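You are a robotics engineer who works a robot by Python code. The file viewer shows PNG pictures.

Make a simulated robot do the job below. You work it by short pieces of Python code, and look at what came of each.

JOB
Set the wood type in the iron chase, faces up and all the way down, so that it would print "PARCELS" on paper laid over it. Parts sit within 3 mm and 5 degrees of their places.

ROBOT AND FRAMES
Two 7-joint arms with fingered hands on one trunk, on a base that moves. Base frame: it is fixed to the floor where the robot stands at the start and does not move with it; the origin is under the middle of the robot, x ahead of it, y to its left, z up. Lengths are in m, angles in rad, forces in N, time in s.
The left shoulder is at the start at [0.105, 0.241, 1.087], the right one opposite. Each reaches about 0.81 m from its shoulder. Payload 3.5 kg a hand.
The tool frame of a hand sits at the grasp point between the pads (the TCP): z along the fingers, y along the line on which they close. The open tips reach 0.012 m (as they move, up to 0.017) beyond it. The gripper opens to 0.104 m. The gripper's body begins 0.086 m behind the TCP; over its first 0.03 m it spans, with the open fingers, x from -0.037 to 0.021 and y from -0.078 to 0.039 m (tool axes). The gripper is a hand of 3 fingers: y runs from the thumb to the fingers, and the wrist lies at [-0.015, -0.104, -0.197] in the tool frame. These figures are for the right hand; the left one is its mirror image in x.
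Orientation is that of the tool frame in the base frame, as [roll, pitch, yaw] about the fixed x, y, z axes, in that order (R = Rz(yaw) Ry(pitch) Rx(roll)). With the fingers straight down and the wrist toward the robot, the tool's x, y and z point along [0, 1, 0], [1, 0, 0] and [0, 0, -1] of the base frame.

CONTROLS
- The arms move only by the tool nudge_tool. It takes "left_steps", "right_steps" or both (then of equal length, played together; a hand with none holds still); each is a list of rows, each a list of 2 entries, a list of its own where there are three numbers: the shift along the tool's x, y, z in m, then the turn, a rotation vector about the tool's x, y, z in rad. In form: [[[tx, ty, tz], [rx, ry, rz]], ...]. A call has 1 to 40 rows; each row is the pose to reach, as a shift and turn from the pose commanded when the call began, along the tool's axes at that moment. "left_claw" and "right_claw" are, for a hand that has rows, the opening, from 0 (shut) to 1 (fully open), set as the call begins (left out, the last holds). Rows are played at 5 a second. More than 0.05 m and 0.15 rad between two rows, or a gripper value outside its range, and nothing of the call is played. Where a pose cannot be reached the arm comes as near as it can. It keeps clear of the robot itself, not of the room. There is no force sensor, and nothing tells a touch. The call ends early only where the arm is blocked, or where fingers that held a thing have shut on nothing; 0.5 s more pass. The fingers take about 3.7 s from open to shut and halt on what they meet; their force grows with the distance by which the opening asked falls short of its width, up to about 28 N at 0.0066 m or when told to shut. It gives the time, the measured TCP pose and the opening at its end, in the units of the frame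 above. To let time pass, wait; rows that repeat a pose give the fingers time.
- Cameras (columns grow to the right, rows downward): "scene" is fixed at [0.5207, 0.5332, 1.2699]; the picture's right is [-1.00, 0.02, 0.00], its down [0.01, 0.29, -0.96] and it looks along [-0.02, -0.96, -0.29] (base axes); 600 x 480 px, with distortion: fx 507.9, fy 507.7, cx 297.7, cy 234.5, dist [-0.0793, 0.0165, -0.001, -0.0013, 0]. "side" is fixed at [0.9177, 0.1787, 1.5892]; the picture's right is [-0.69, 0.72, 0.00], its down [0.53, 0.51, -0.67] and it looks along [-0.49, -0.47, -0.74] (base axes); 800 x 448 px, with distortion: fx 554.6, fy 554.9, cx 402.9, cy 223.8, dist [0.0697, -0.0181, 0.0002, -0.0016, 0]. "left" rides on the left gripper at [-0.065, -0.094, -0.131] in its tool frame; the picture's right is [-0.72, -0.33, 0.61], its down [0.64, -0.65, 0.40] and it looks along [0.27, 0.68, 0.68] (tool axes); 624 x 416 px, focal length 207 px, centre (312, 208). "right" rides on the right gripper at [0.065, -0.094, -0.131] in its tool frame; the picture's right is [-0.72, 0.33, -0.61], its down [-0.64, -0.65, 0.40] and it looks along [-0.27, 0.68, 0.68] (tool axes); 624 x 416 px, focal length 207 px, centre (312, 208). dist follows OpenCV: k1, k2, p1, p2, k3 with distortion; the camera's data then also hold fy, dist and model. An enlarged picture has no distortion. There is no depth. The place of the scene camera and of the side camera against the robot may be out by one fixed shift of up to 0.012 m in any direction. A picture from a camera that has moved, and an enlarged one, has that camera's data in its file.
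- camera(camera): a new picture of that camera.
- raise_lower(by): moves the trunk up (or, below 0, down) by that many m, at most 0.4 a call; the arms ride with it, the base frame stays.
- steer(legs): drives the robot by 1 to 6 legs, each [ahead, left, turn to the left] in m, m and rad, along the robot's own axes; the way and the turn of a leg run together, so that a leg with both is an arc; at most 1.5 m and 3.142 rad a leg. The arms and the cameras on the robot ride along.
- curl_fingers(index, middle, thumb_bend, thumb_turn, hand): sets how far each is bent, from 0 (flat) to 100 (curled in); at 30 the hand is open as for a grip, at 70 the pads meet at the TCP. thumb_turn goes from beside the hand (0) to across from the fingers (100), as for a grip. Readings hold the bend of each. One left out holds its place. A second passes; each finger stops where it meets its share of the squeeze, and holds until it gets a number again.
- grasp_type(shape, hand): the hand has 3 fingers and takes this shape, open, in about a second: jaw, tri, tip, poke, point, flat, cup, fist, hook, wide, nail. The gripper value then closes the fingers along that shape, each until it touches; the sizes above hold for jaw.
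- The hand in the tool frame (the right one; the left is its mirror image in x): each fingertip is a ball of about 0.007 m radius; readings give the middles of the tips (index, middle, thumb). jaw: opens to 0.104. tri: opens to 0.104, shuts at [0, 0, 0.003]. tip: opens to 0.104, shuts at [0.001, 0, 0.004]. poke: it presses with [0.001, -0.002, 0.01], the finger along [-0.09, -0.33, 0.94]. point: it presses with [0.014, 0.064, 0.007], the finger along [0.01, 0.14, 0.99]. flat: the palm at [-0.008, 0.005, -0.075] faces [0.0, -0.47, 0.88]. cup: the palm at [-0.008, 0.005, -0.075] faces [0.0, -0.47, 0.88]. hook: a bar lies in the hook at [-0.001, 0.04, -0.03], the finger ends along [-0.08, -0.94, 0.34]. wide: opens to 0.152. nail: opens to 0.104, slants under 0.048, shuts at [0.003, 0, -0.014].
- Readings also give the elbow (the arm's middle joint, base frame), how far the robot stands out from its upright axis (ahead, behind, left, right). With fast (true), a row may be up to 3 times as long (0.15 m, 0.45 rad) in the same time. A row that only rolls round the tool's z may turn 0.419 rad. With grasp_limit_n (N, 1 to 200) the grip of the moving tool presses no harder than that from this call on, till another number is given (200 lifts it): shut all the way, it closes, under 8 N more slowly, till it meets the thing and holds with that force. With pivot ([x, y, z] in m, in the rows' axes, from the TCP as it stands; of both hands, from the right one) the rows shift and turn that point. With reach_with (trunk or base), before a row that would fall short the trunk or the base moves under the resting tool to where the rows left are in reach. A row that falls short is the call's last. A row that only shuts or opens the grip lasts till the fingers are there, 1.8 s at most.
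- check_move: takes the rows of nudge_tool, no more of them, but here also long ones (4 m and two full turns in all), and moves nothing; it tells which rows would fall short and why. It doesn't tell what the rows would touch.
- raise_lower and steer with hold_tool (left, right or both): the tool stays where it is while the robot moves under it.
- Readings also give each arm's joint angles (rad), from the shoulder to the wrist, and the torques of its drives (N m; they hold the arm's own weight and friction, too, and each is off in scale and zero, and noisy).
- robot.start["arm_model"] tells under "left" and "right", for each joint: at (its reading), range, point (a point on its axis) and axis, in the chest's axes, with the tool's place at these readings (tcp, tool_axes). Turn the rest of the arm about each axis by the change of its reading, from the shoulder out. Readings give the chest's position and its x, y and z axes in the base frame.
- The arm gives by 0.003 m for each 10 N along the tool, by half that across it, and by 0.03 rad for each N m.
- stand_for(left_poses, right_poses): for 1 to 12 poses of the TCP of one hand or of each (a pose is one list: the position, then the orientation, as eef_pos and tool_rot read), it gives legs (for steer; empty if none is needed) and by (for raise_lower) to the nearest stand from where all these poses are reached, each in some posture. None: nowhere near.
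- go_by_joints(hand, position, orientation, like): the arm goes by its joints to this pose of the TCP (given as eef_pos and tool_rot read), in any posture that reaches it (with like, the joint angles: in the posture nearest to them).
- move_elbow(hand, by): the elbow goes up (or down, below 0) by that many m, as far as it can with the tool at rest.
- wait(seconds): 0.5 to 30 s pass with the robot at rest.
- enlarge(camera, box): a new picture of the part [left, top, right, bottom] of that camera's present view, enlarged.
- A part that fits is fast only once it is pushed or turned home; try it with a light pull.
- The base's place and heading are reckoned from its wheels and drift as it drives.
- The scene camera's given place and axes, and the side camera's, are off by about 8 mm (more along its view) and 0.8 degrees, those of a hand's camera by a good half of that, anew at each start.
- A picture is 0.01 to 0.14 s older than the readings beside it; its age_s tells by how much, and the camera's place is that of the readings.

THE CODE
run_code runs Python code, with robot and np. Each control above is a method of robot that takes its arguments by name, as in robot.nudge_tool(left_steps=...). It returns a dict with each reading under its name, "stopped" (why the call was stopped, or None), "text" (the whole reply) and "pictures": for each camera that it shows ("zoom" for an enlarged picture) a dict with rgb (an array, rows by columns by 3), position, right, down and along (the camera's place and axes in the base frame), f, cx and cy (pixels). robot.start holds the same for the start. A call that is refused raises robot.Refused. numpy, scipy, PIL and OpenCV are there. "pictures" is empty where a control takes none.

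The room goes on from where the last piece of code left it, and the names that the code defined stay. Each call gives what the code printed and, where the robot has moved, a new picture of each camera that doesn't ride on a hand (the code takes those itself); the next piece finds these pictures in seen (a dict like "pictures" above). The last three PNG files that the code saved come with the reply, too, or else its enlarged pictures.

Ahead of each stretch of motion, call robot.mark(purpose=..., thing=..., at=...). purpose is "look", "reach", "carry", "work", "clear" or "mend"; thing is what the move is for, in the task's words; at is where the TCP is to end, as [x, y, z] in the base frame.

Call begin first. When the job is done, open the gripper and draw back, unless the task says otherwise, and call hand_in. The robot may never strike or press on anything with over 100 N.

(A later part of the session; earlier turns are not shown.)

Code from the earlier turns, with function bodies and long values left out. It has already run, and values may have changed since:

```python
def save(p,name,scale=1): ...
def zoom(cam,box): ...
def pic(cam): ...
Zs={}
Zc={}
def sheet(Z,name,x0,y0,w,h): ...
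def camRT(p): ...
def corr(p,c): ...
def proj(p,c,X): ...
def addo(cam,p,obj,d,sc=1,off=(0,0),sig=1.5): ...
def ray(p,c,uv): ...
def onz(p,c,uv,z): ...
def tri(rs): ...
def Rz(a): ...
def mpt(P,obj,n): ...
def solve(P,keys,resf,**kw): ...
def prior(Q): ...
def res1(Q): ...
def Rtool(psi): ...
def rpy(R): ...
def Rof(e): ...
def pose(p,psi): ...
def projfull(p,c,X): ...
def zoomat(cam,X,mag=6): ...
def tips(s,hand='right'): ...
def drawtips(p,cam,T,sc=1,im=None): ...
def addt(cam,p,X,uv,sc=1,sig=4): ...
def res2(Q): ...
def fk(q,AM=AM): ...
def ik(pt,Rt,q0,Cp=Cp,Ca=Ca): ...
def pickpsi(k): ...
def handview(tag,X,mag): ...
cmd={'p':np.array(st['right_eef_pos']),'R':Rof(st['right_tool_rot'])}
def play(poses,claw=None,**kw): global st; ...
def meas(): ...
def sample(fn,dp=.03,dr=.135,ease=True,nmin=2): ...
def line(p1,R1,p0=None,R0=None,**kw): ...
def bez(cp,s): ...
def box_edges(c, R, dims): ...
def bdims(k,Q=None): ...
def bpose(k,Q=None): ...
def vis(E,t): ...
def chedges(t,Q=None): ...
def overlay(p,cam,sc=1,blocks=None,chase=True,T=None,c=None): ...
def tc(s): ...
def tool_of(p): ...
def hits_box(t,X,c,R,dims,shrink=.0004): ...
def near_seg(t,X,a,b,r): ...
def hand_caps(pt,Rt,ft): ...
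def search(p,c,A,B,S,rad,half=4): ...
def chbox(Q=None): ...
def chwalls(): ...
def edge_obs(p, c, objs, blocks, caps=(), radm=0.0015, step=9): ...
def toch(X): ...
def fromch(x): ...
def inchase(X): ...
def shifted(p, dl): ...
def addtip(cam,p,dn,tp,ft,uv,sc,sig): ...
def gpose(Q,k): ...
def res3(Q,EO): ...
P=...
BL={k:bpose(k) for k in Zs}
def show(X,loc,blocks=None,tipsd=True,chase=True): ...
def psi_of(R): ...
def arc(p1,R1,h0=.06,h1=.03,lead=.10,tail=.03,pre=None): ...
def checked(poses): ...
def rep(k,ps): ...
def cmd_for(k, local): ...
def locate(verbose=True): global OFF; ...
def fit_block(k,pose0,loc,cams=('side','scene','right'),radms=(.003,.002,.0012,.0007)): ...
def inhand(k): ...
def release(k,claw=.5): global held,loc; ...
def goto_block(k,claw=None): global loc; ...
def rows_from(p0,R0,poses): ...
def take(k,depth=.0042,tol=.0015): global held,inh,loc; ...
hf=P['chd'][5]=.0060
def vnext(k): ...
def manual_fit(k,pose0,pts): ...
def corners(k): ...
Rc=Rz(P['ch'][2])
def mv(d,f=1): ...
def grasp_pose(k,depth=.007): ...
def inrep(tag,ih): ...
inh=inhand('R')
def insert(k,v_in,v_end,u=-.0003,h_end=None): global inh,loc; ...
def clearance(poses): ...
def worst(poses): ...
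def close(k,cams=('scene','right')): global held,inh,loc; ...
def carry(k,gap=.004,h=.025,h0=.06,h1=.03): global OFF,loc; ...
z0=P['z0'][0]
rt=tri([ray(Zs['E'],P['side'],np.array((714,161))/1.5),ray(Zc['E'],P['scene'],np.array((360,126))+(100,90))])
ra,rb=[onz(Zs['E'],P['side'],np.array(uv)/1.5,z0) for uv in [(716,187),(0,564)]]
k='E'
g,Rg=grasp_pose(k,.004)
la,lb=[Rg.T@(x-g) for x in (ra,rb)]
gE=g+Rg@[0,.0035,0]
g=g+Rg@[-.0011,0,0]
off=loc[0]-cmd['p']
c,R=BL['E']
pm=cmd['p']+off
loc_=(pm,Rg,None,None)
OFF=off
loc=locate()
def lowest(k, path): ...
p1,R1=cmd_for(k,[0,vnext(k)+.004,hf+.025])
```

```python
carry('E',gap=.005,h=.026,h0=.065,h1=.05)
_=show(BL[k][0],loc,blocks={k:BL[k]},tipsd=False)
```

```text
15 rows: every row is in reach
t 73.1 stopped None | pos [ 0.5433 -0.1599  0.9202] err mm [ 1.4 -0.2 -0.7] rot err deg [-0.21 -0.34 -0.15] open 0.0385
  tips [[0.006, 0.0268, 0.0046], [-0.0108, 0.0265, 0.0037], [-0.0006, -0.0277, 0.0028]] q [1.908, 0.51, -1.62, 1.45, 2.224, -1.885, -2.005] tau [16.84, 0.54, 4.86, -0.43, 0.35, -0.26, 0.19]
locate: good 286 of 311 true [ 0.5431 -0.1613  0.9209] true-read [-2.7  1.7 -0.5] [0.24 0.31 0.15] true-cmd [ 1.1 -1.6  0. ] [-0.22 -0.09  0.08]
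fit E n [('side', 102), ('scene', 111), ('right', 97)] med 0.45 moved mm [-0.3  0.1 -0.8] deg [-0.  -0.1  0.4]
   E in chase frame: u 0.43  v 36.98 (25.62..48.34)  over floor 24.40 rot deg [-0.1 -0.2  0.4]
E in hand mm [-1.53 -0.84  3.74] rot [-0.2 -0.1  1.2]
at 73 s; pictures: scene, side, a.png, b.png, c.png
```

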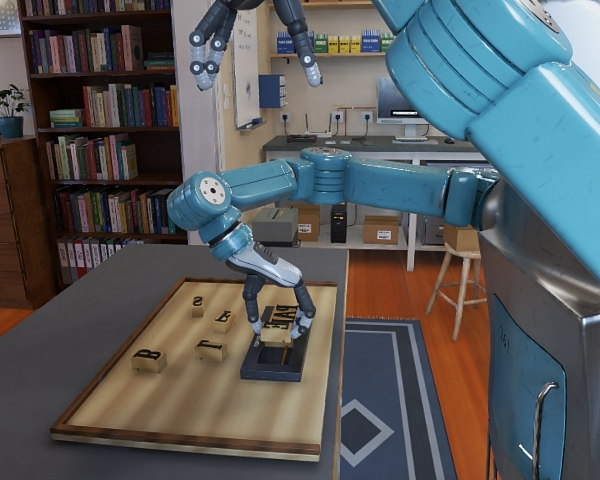

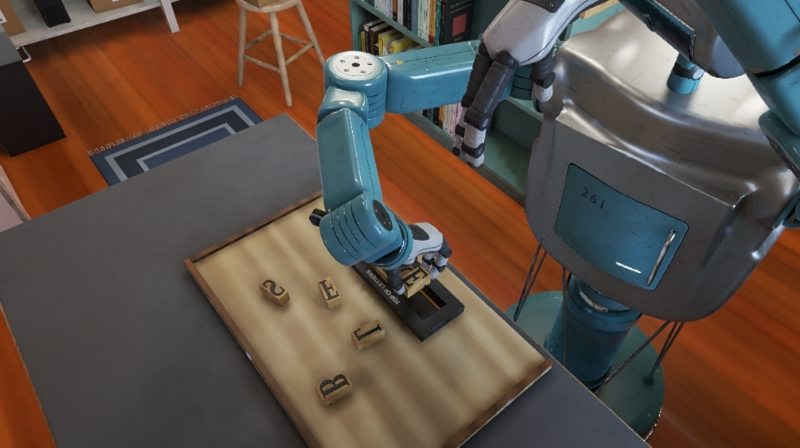

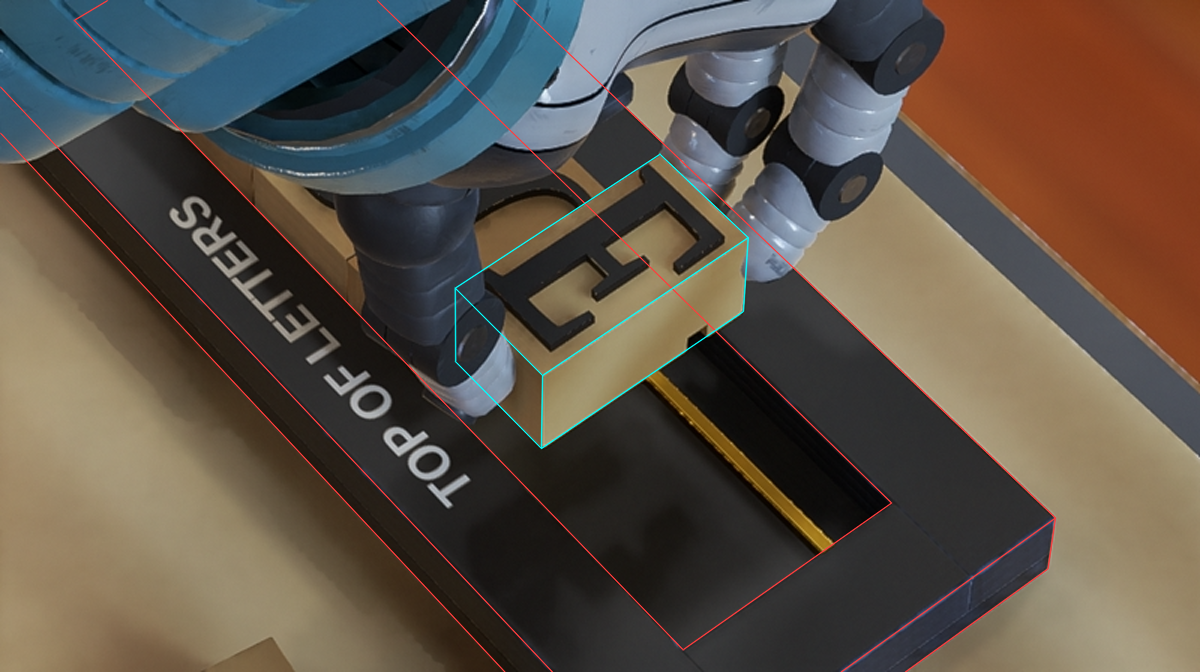

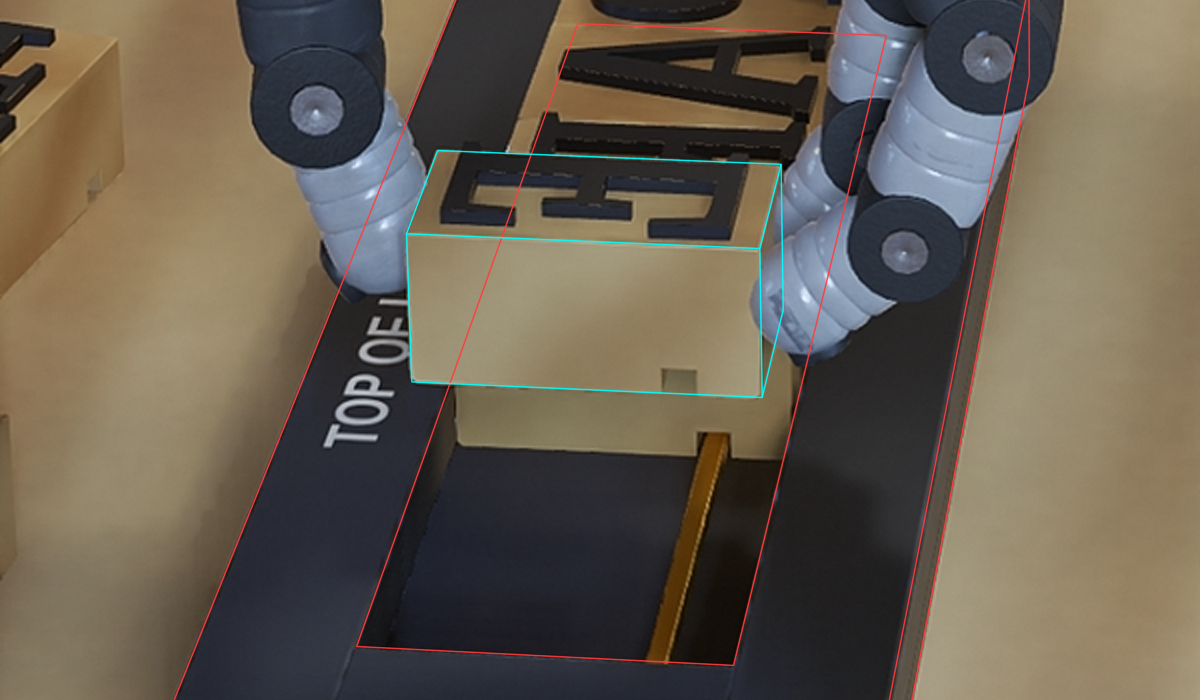

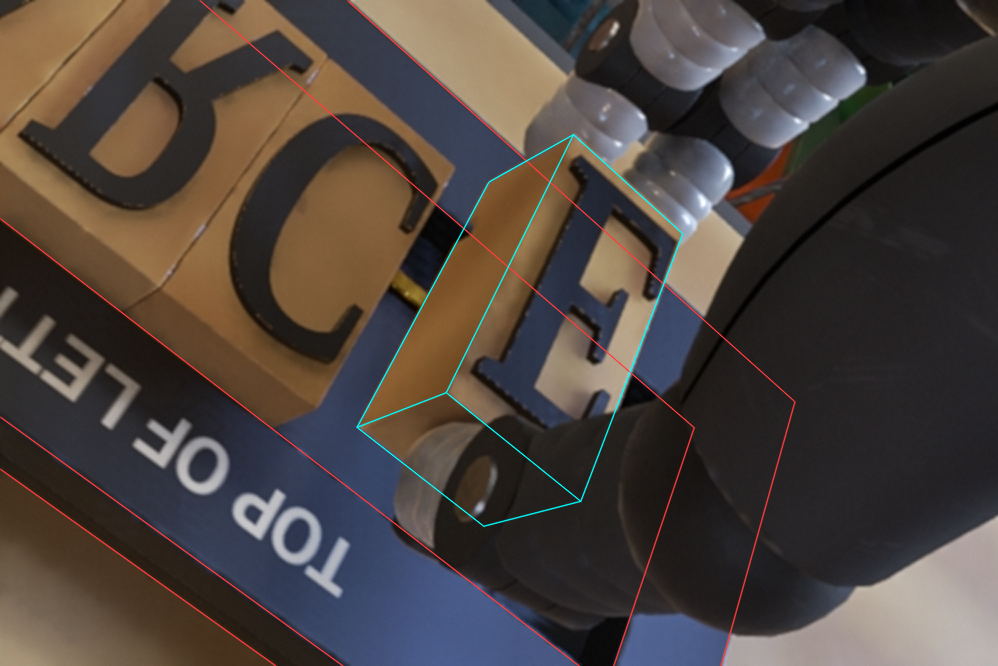

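```python
insert('E',vnext('E')+.0018,vnext('E')-.0003,u=-.0001)
_=show(BL[k][0],loc,blocks={k:BL[k]},tipsd=False,chase=False)
```

```text
6 rows: every row is in reach
t 74.6 stopped None | pos [ 0.5415 -0.1645  0.9028] err mm [ 0.7 -0.1  2.6] rot err deg [-0.11  0.19 -0.22] open 0.0384
  tips [[0.0058, 0.0259, 0.004], [-0.0113, 0.0265, 0.0039], [0.0003, -0.0289, 0.0023]] q [1.897, 0.525, -1.656, 1.464, 2.222, -1.848, -2.025] tau [13.54, 1.21, 3.5, -0.68, -0.22, -0.66, 0.13]
locate: good 145 of 222 true [ 0.5429 -0.1643  0.9043] true-read [-0.1  1.9  2.1] [ 0.32  0.72 -0.12] true-cmd [2.1 0.1 4.1] [-0.03  0.82 -0.34]
fit E n [('side', 102), ('scene', 116), ('right', 48)] med 0.54 moved mm [-1.2  0.7  1. ] deg [ 0.5  2.9 -0.2]
   E in chase frame: u -1.67  v 34.56 (23.20..45.91)  over floor 8.87 rot deg [ 0.2  3.8 -0.7]
E in hand mm [-2.11  0.52  2.77] rot [-3.1 -0.2  1.4]
at 75 s; pictures: scene, side, a.png, b.png, c.png
```

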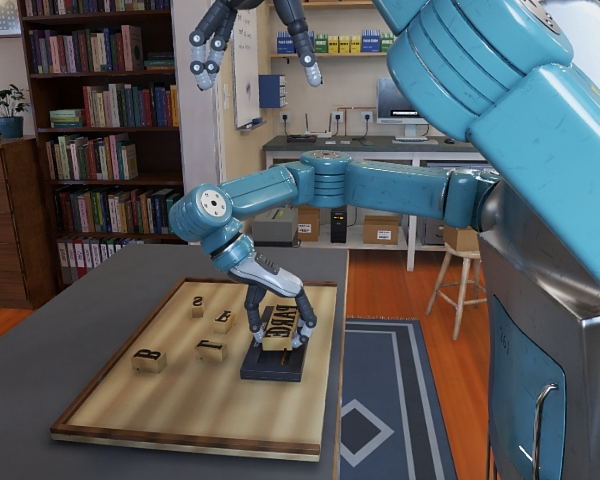

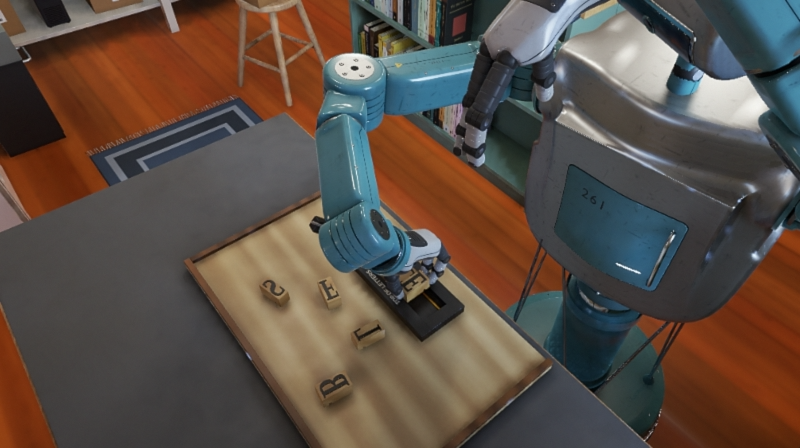

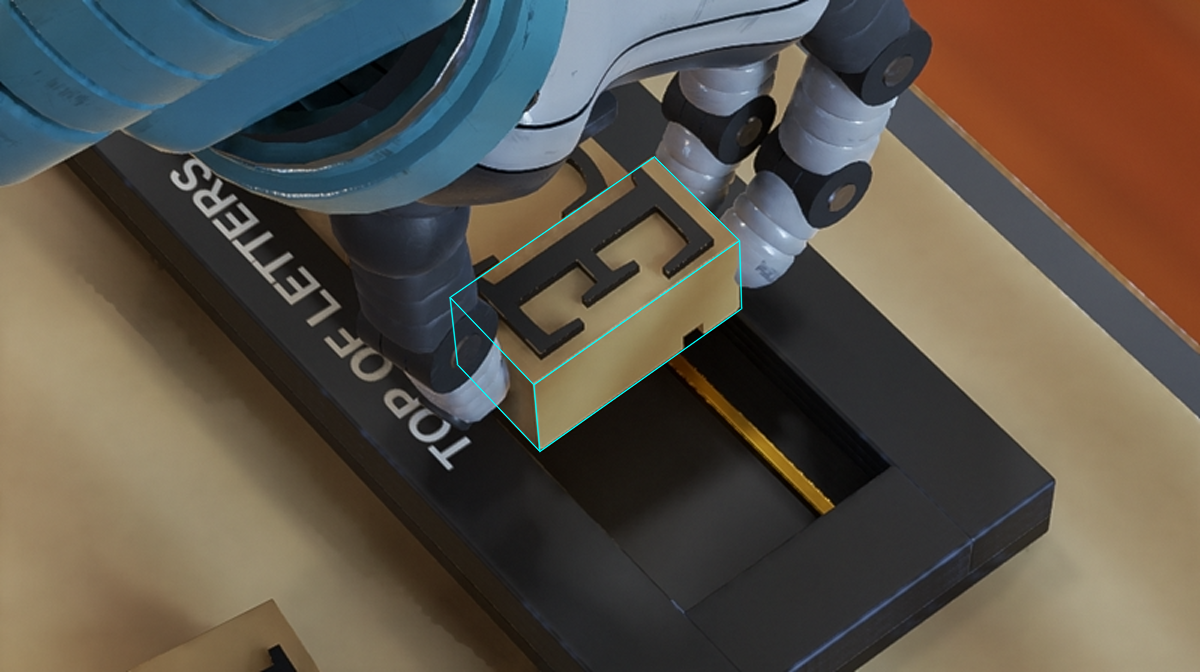

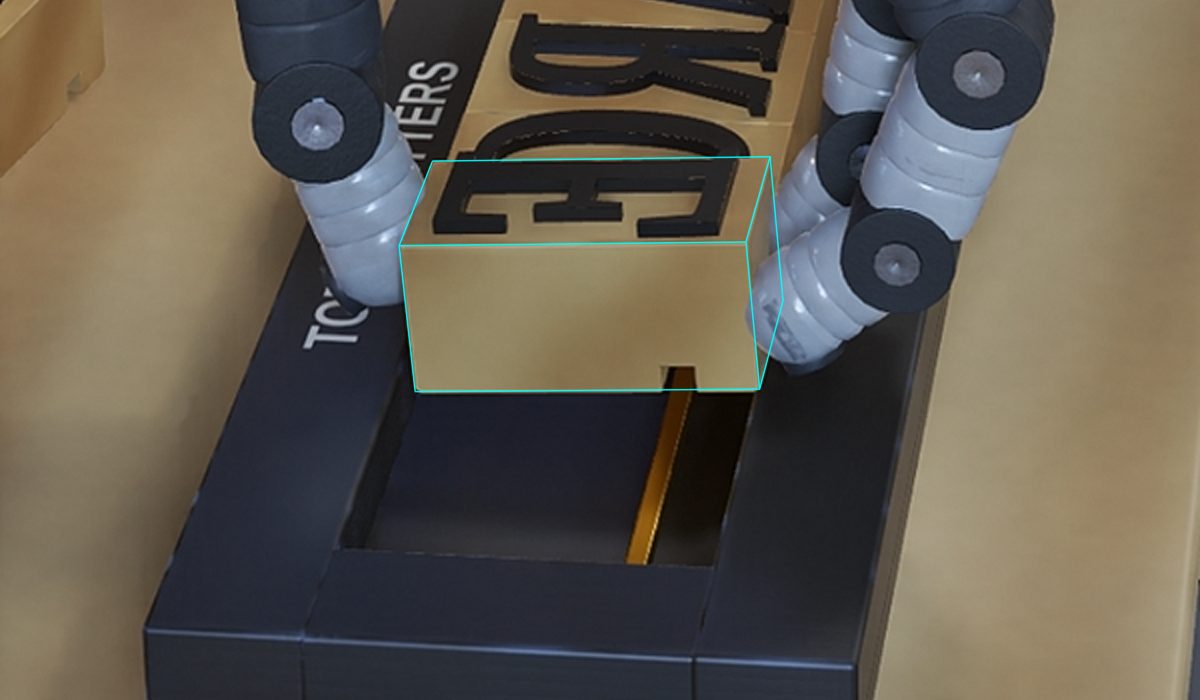

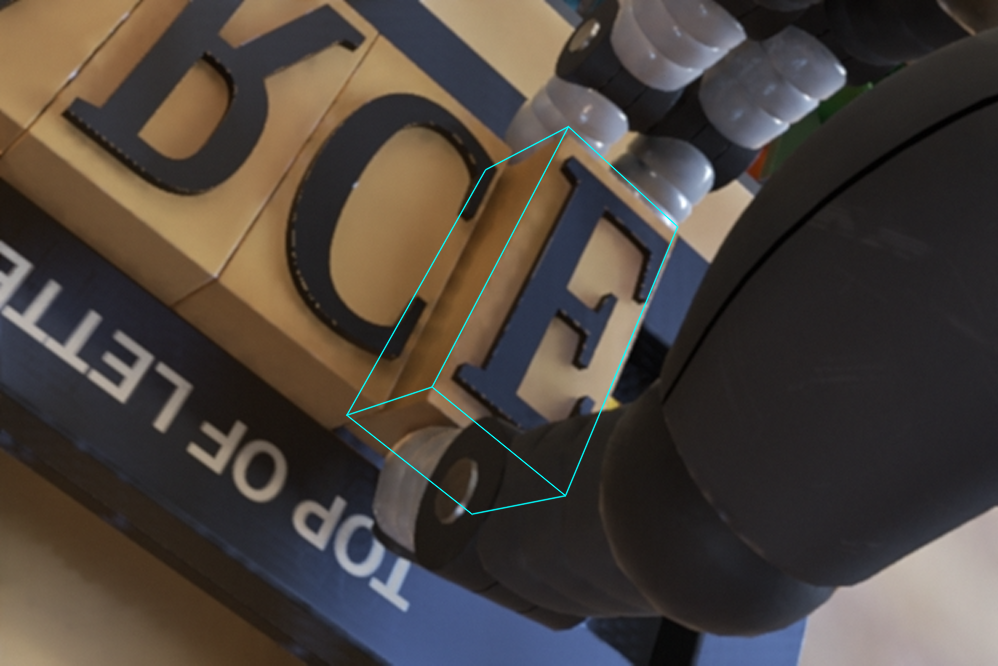

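```python
tgt=cmd['p']+Rc@[.0008,.0018,.0078]
robot.mark(purpose='mend',thing='wood type E',at=[float(a) for a in cmd['p']+Rc@[.0008,0,0]])
play([(cmd['p']+Rc@[.0002,.0012,.005],cmd['R']),(tgt,cmd['R'])])
loc=locate();BL[k]=fit_block(k,(loc[0]+loc[1]@inh[0],loc[1]@inh[1]),loc);inrep(k,inhand(k));corners(k)
fit_block(k,BL[k],loc,('side','scene'),radms=(.001,.0007))
_=show(BL[k][0],loc,blocks={k:BL[k]},tipsd=False)
```

```text
t 75.5 stopped None | pos [ 0.5416 -0.1637  0.9079] err mm [-0.3 -1.  -0.1] rot err deg [-0.24  0.08 -0.22] open 0.0381
  tips [[0.0058, 0.0259, 0.004], [-0.0114, 0.0274, 0.0039], [0.0001, -0.028, 0.0033]] q [1.904, 0.518, -1.648, 1.457, 2.225, -1.861, -2.018] tau [17.44, 0.67, 5.01, -0.37, 0.4, -0.41, 0.18]
locate: good 284 of 318 true [ 0.5422 -0.1638  0.9084] true-read [-2.1  0.5  1.6] [0.18 0.22 0.17] true-cmd [ 0.3 -1.   0.4] [-0.32  0.19 -0.04]
fit E n [('side', 109), ('scene', 100), ('right', 71)] med 0.34 moved mm [0.5 0.2 0.9] deg [1.3 2.1 0. ]
   E in chase frame: u -0.38  v 34.86 (23.50..46.22)  over floor 12.87 rot deg [ 0.8  2.5 -0.1]
E in hand mm [-1.8  -1.29  2.81] rot [-2.5 -1.1  1.2]
{'bTL': [21.9, 46.2, 12.0], 'bTR': [21.8, 23.5, 11.7], 'bBL': [-22.6, 46.3, 14.0], 'bBR': [-22.6, 23.5, 13.7]}
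{'tTL': [22.8, 45.9, 32.8], 'tTR': [22.8, 23.2, 32.4], 'tBL': [-21.7, 45.9, 34.8], 'tBR': [-21.7, 23.2, 34.4]}
fit E n [('side', 111), ('scene', 103)] med 0.26 moved mm [ 0.1 -0.  -0. ] deg [ 0.2 -0.   0. ]
   E in chase frame: u -0.29  v 34.92 (23.56..46.27)  over floor 12.86 rot deg [ 1.1  2.6 -0.1]
at 76 s; pictures: scene, side, a.png, b.png, c.png
```

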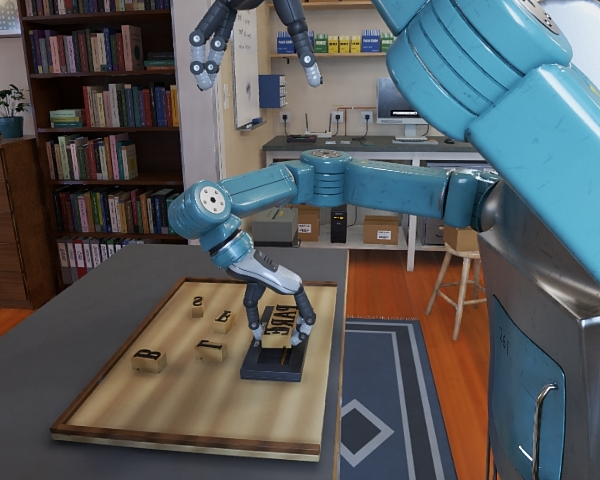

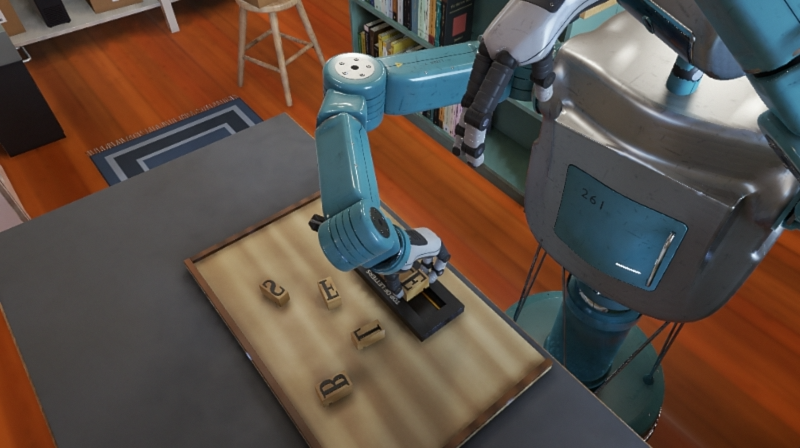

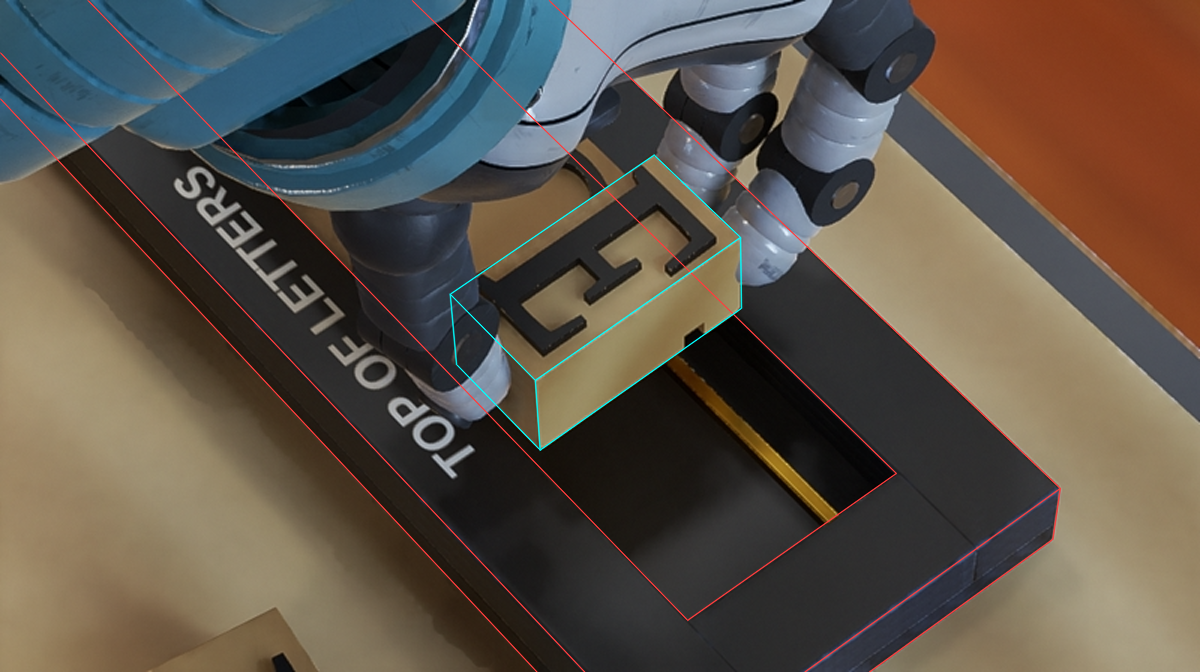

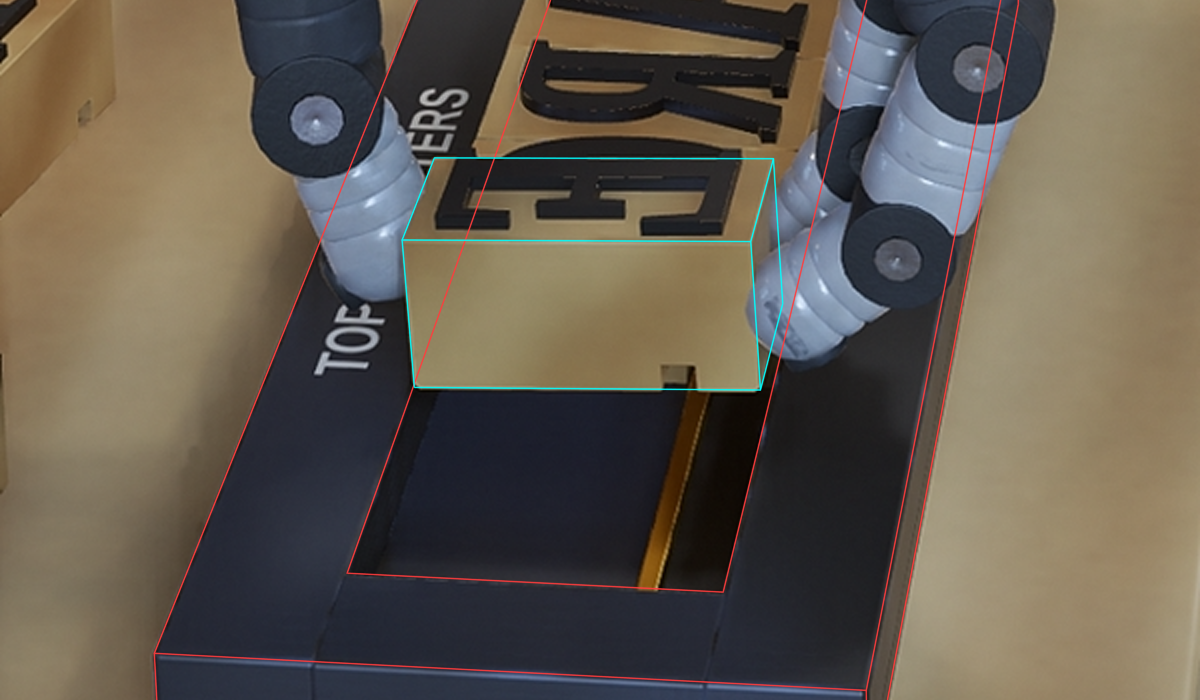

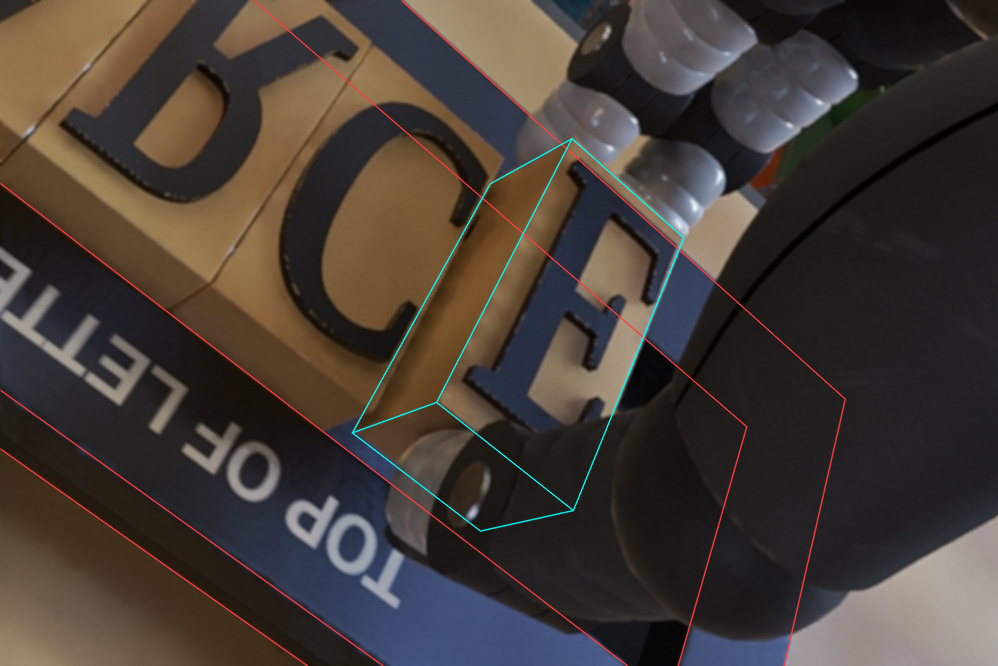

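```python
inh=inhand(k)
ds=[[.0003,-.0002,-.0015],[.0003,-.0004,-.0032],[.0003,-.0005,-.005],[.0003,-.0008,-.0068],[.0002,-.0016,-.008],[.0002,-.0025,-.0082]]
play([(cmd['p']+Rc@np.array(d),cmd['R']) for d in ds])
loc=locate();BL[k]=fit_block(k,(loc[0]+loc[1]@inh[0],loc[1]@inh[1]),loc);inrep(k,inhand(k));corners(k)
_=show(BL[k][0],loc,blocks={k:BL[k]},tipsd=False,chase=False)
```

```text
t 77.1 stopped None | pos [ 0.5425 -0.1652  0.899 ] err mm [ 0.8  0.1 -0.8] rot err deg [-0.24  0.08 -0.22] open 0.0391
  tips [[0.0057, 0.0269, 0.0036], [-0.0114, 0.0274, 0.0039], [0.0001, -0.028, 0.0033]] q [1.887, 0.525, -1.651, 1.459, 2.211, -1.852, -2.028] tau [15.32, 0.92, 4.3, -0.71, 0.07, -0.58, 0.11]
locate: good 288 of 323 true [ 0.5423 -0.1661  0.9006] true-read [-2.4  0.9  0.7] [0.12 0.12 0.17] true-cmd [ 0.5 -0.9  0.7] [-0.3   0.2  -0.07]
fit E n [('side', 104), ('scene', 107), ('right', 58)] med 0.27 moved mm [-0.2 -0.2  0.5] deg [ 0.4 -0.6 -0.6]
   E in chase frame: u 0.03  v 32.43 (21.07..43.78)  over floor 5.46 rot deg [ 1.3  2.  -0.7]
E in hand mm [-1.57 -1.15  2.35] rot [-1.9 -1.5  1.7]
{'bTL': [22.4, 43.5, 4.9], 'bTR': [22.1, 20.8, 4.4], 'bBL': [-22.1, 44.0, 6.5], 'bBR': [-22.4, 21.3, 6.0]}
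{'tTL': [23.1, 43.0, 25.7], 'tTR': [22.9, 20.3, 25.2], 'tBL': [-21.4, 43.6, 27.2], 'tBR': [-21.6, 20.9, 26.7]}
at 77 s; pictures: scene, side, a.png, b.png, c.png
```

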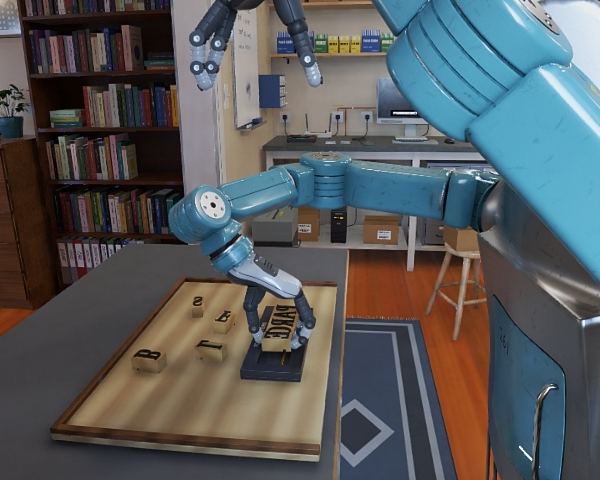

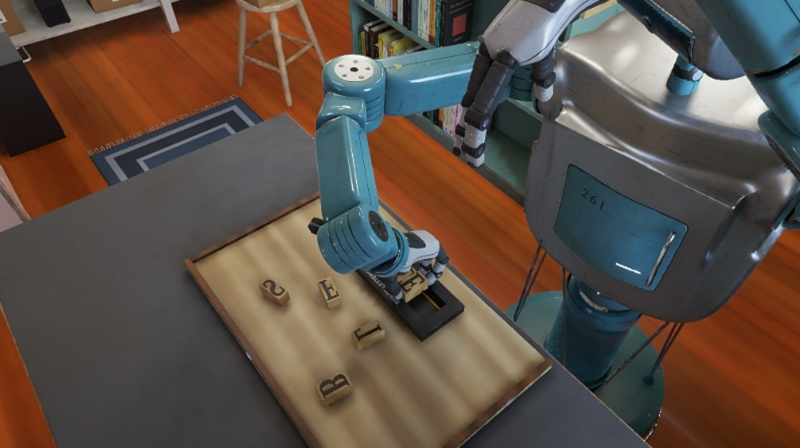

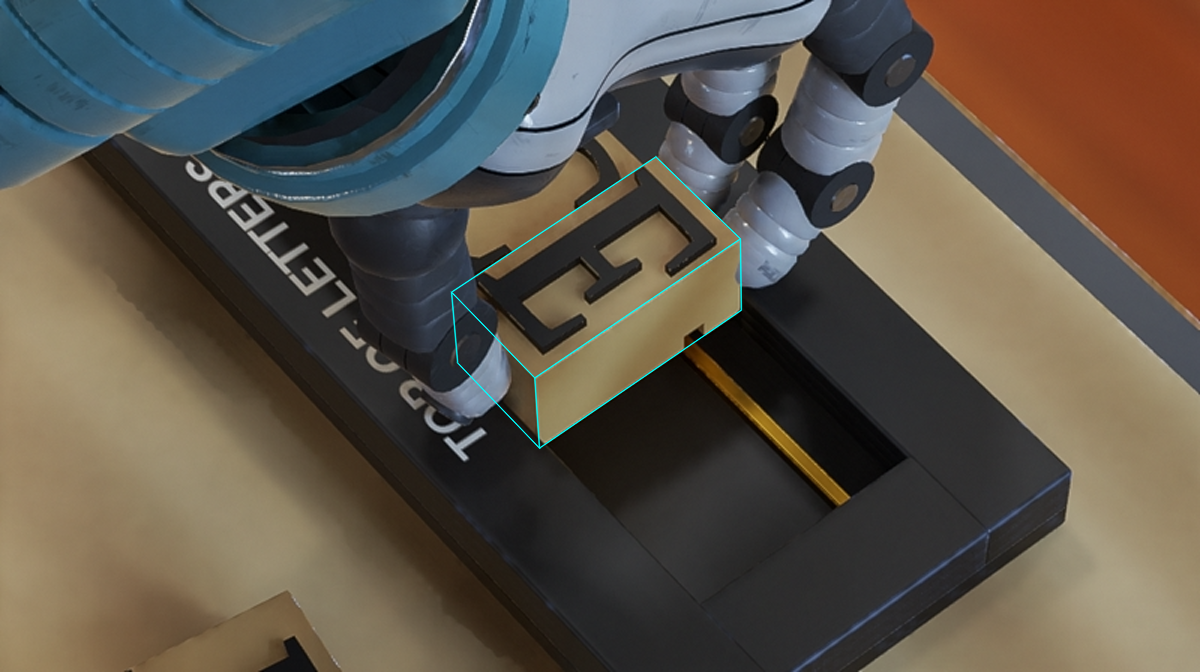

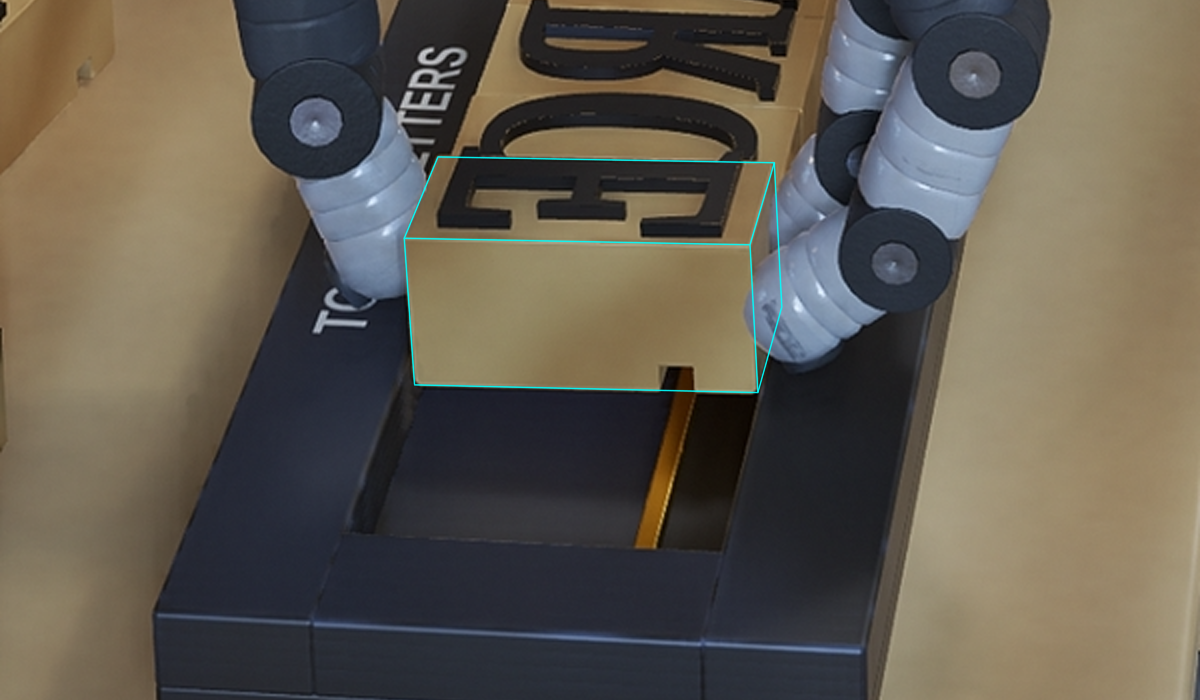

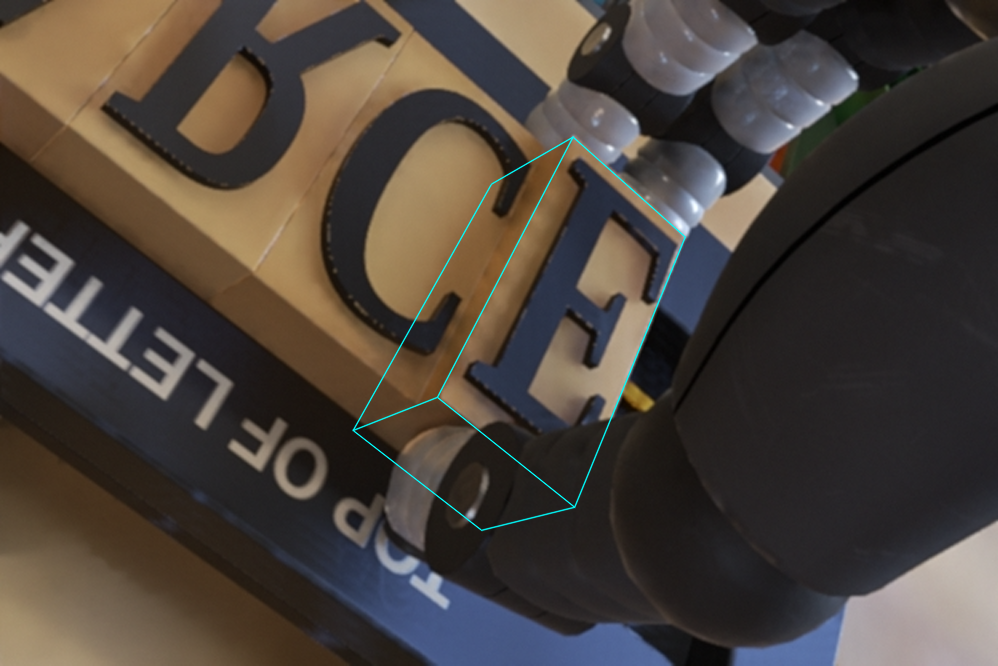

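```python
release('E',.55)
_=show(BL[k][0],loc,blocks={k:BL[k]},tipsd=False,chase=False)
```

```text
t 78.6 stopped None | pos [ 0.5424 -0.1656  0.8986] err mm [ 0.7 -0.3 -1.2] rot err deg [-0.22  0.2  -0.22] open 0.0599
  tips [[0.0058, 0.0374, 0.003], [-0.0106, 0.0391, 0.0034], [0.0001, -0.0368, 0.003]] q [1.887, 0.525, -1.651, 1.459, 2.21, -1.854, -2.028] tau [15.93, 0.52, 4.52, -0.32, 0.23, -0.23, 0.14]
locate: good 279 of 327 true [ 0.5422 -0.1666  0.9002] true-read [-2.4  0.9  0.7] [0.15 0.14 0.16] true-cmd [ 0.5 -1.3  0.3] [-0.34  0.27 -0.06]
fit E n [('side', 94), ('scene', 85), ('right', 33)] med 0.34 moved mm [ 0.2 -0.4 -0.1] deg [ 0.9  0.3 -0.3]
   E in chase frame: u 0.15  v 32.26 (20.91..43.62)  over floor -0.09 rot deg [ 0.9  0.4 -0.3]
at 79 s; pictures: scene, side, a.png, b.png, c.png
```

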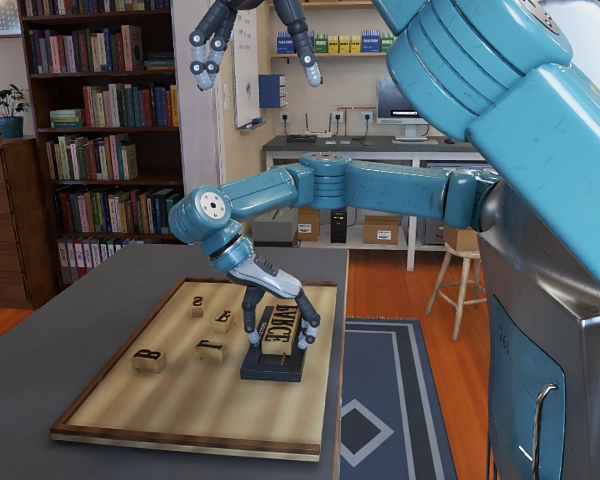

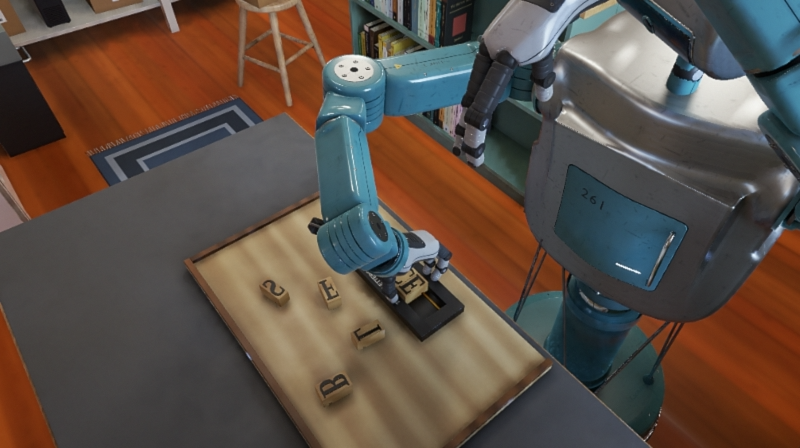

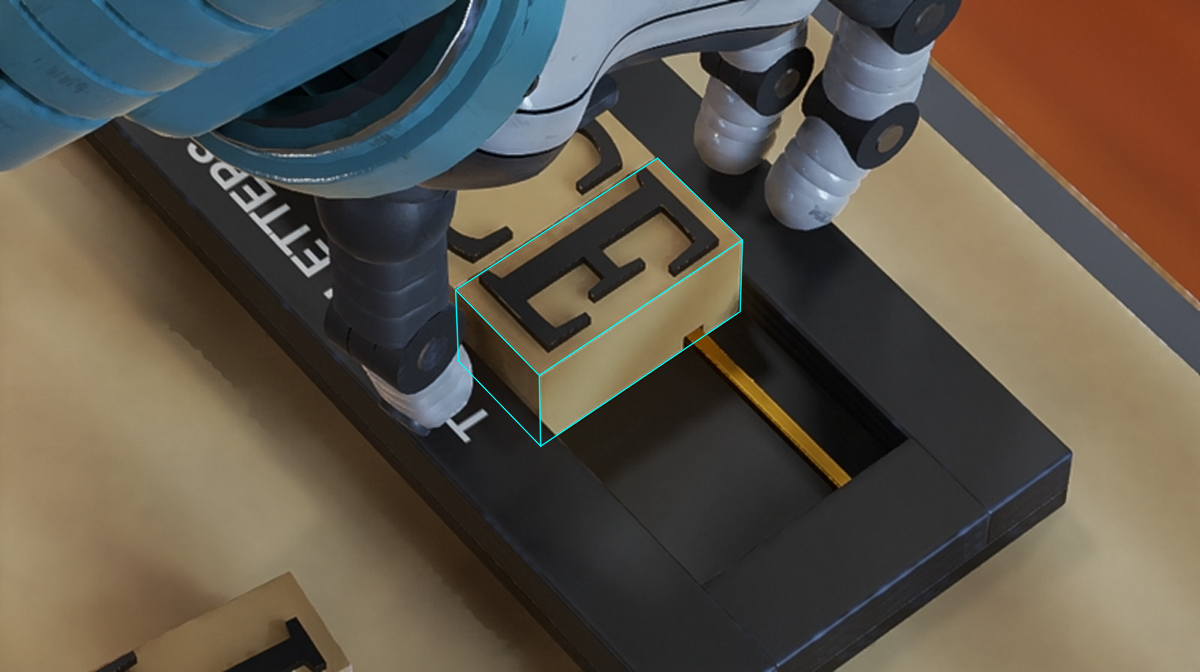

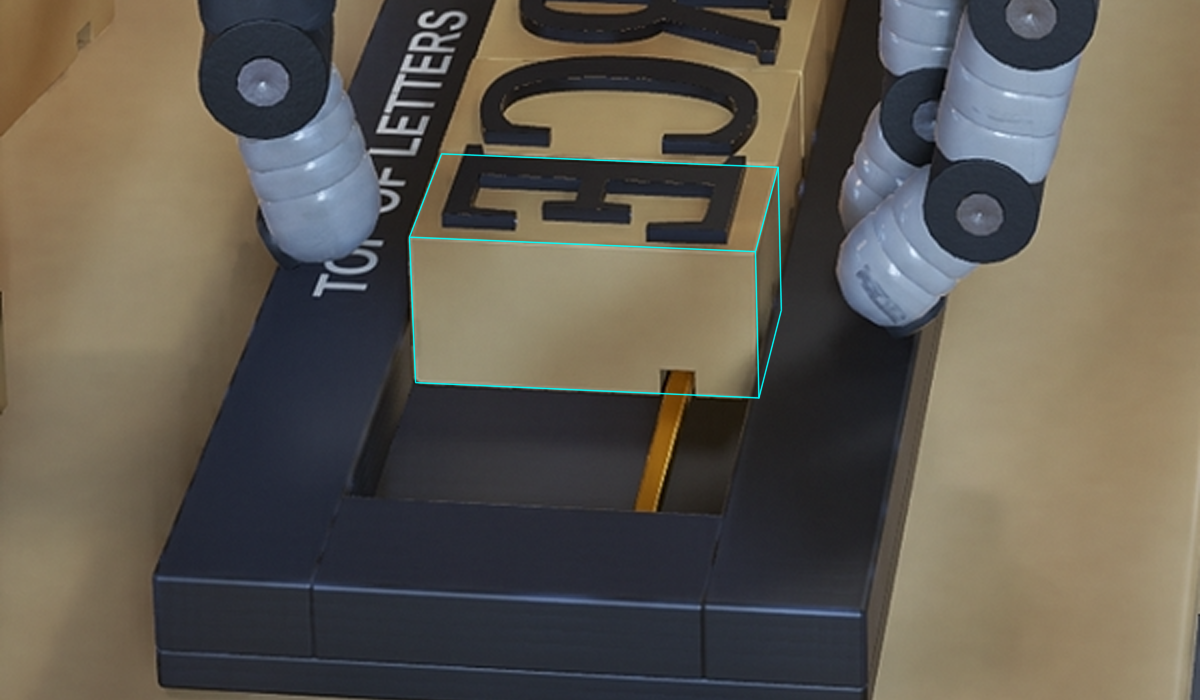

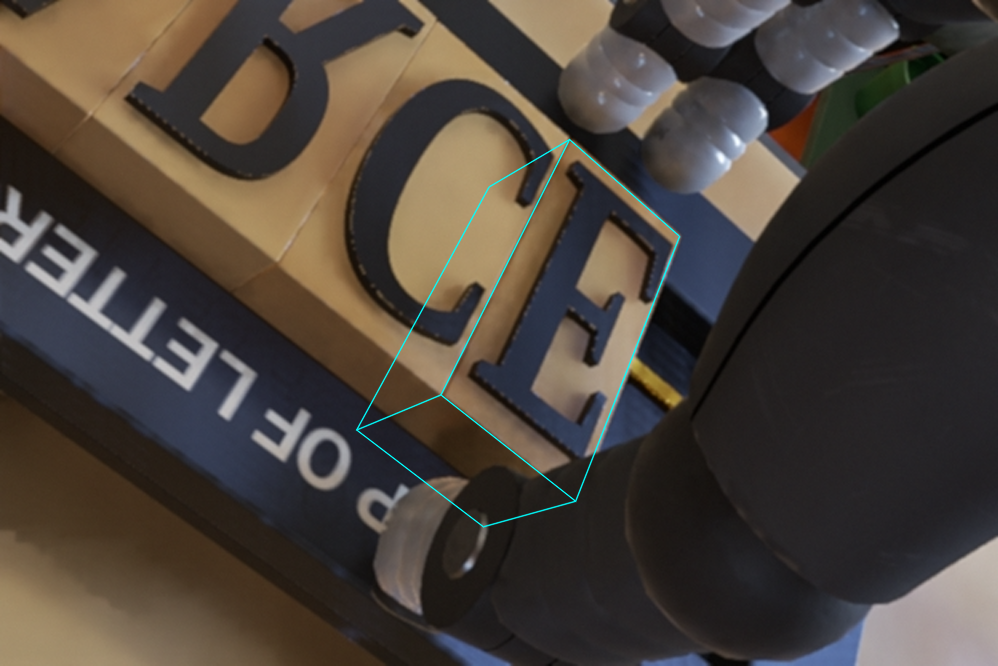

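```python
OFF=np.array([.0007,-.0015,.0005]);k='L'
goto_block('L')
_=show(BL[k][0]+[0,0,.02],loc,blocks={k:BL[k]},chase=False)
```

```text
26 rows: every row is in reach
t 84.3 stopped None | pos [ 0.6452 -0.1551  0.9168] err mm [ 0.  -0.7  1. ] rot err deg [ 0.04  0.14 -0.16] open 0.0577
  tips [[0.0057, 0.0353, 0.0036], [-0.0106, 0.0353, 0.0038], [0.0001, -0.0368, 0.003]] q [2.272, 0.574, -2.053, 1.951, 1.187, -1.267, 1.719] tau [15.23, -0.04, 4.9, -1.59, -0.61, -0.02, 0.12]
locate: good 102 of 120 true [ 0.6465 -0.1521  0.9171] true-read [0.8 3.1 0.2] [-0.43  0.21  0.25] true-cmd [1.4 2.3 1.3] [-0.16  0.24 -0.07]
want [ 0.6459 -0.1559  0.8903]
at 84 s; pictures: scene, side, a.png, b.png, c.png
```

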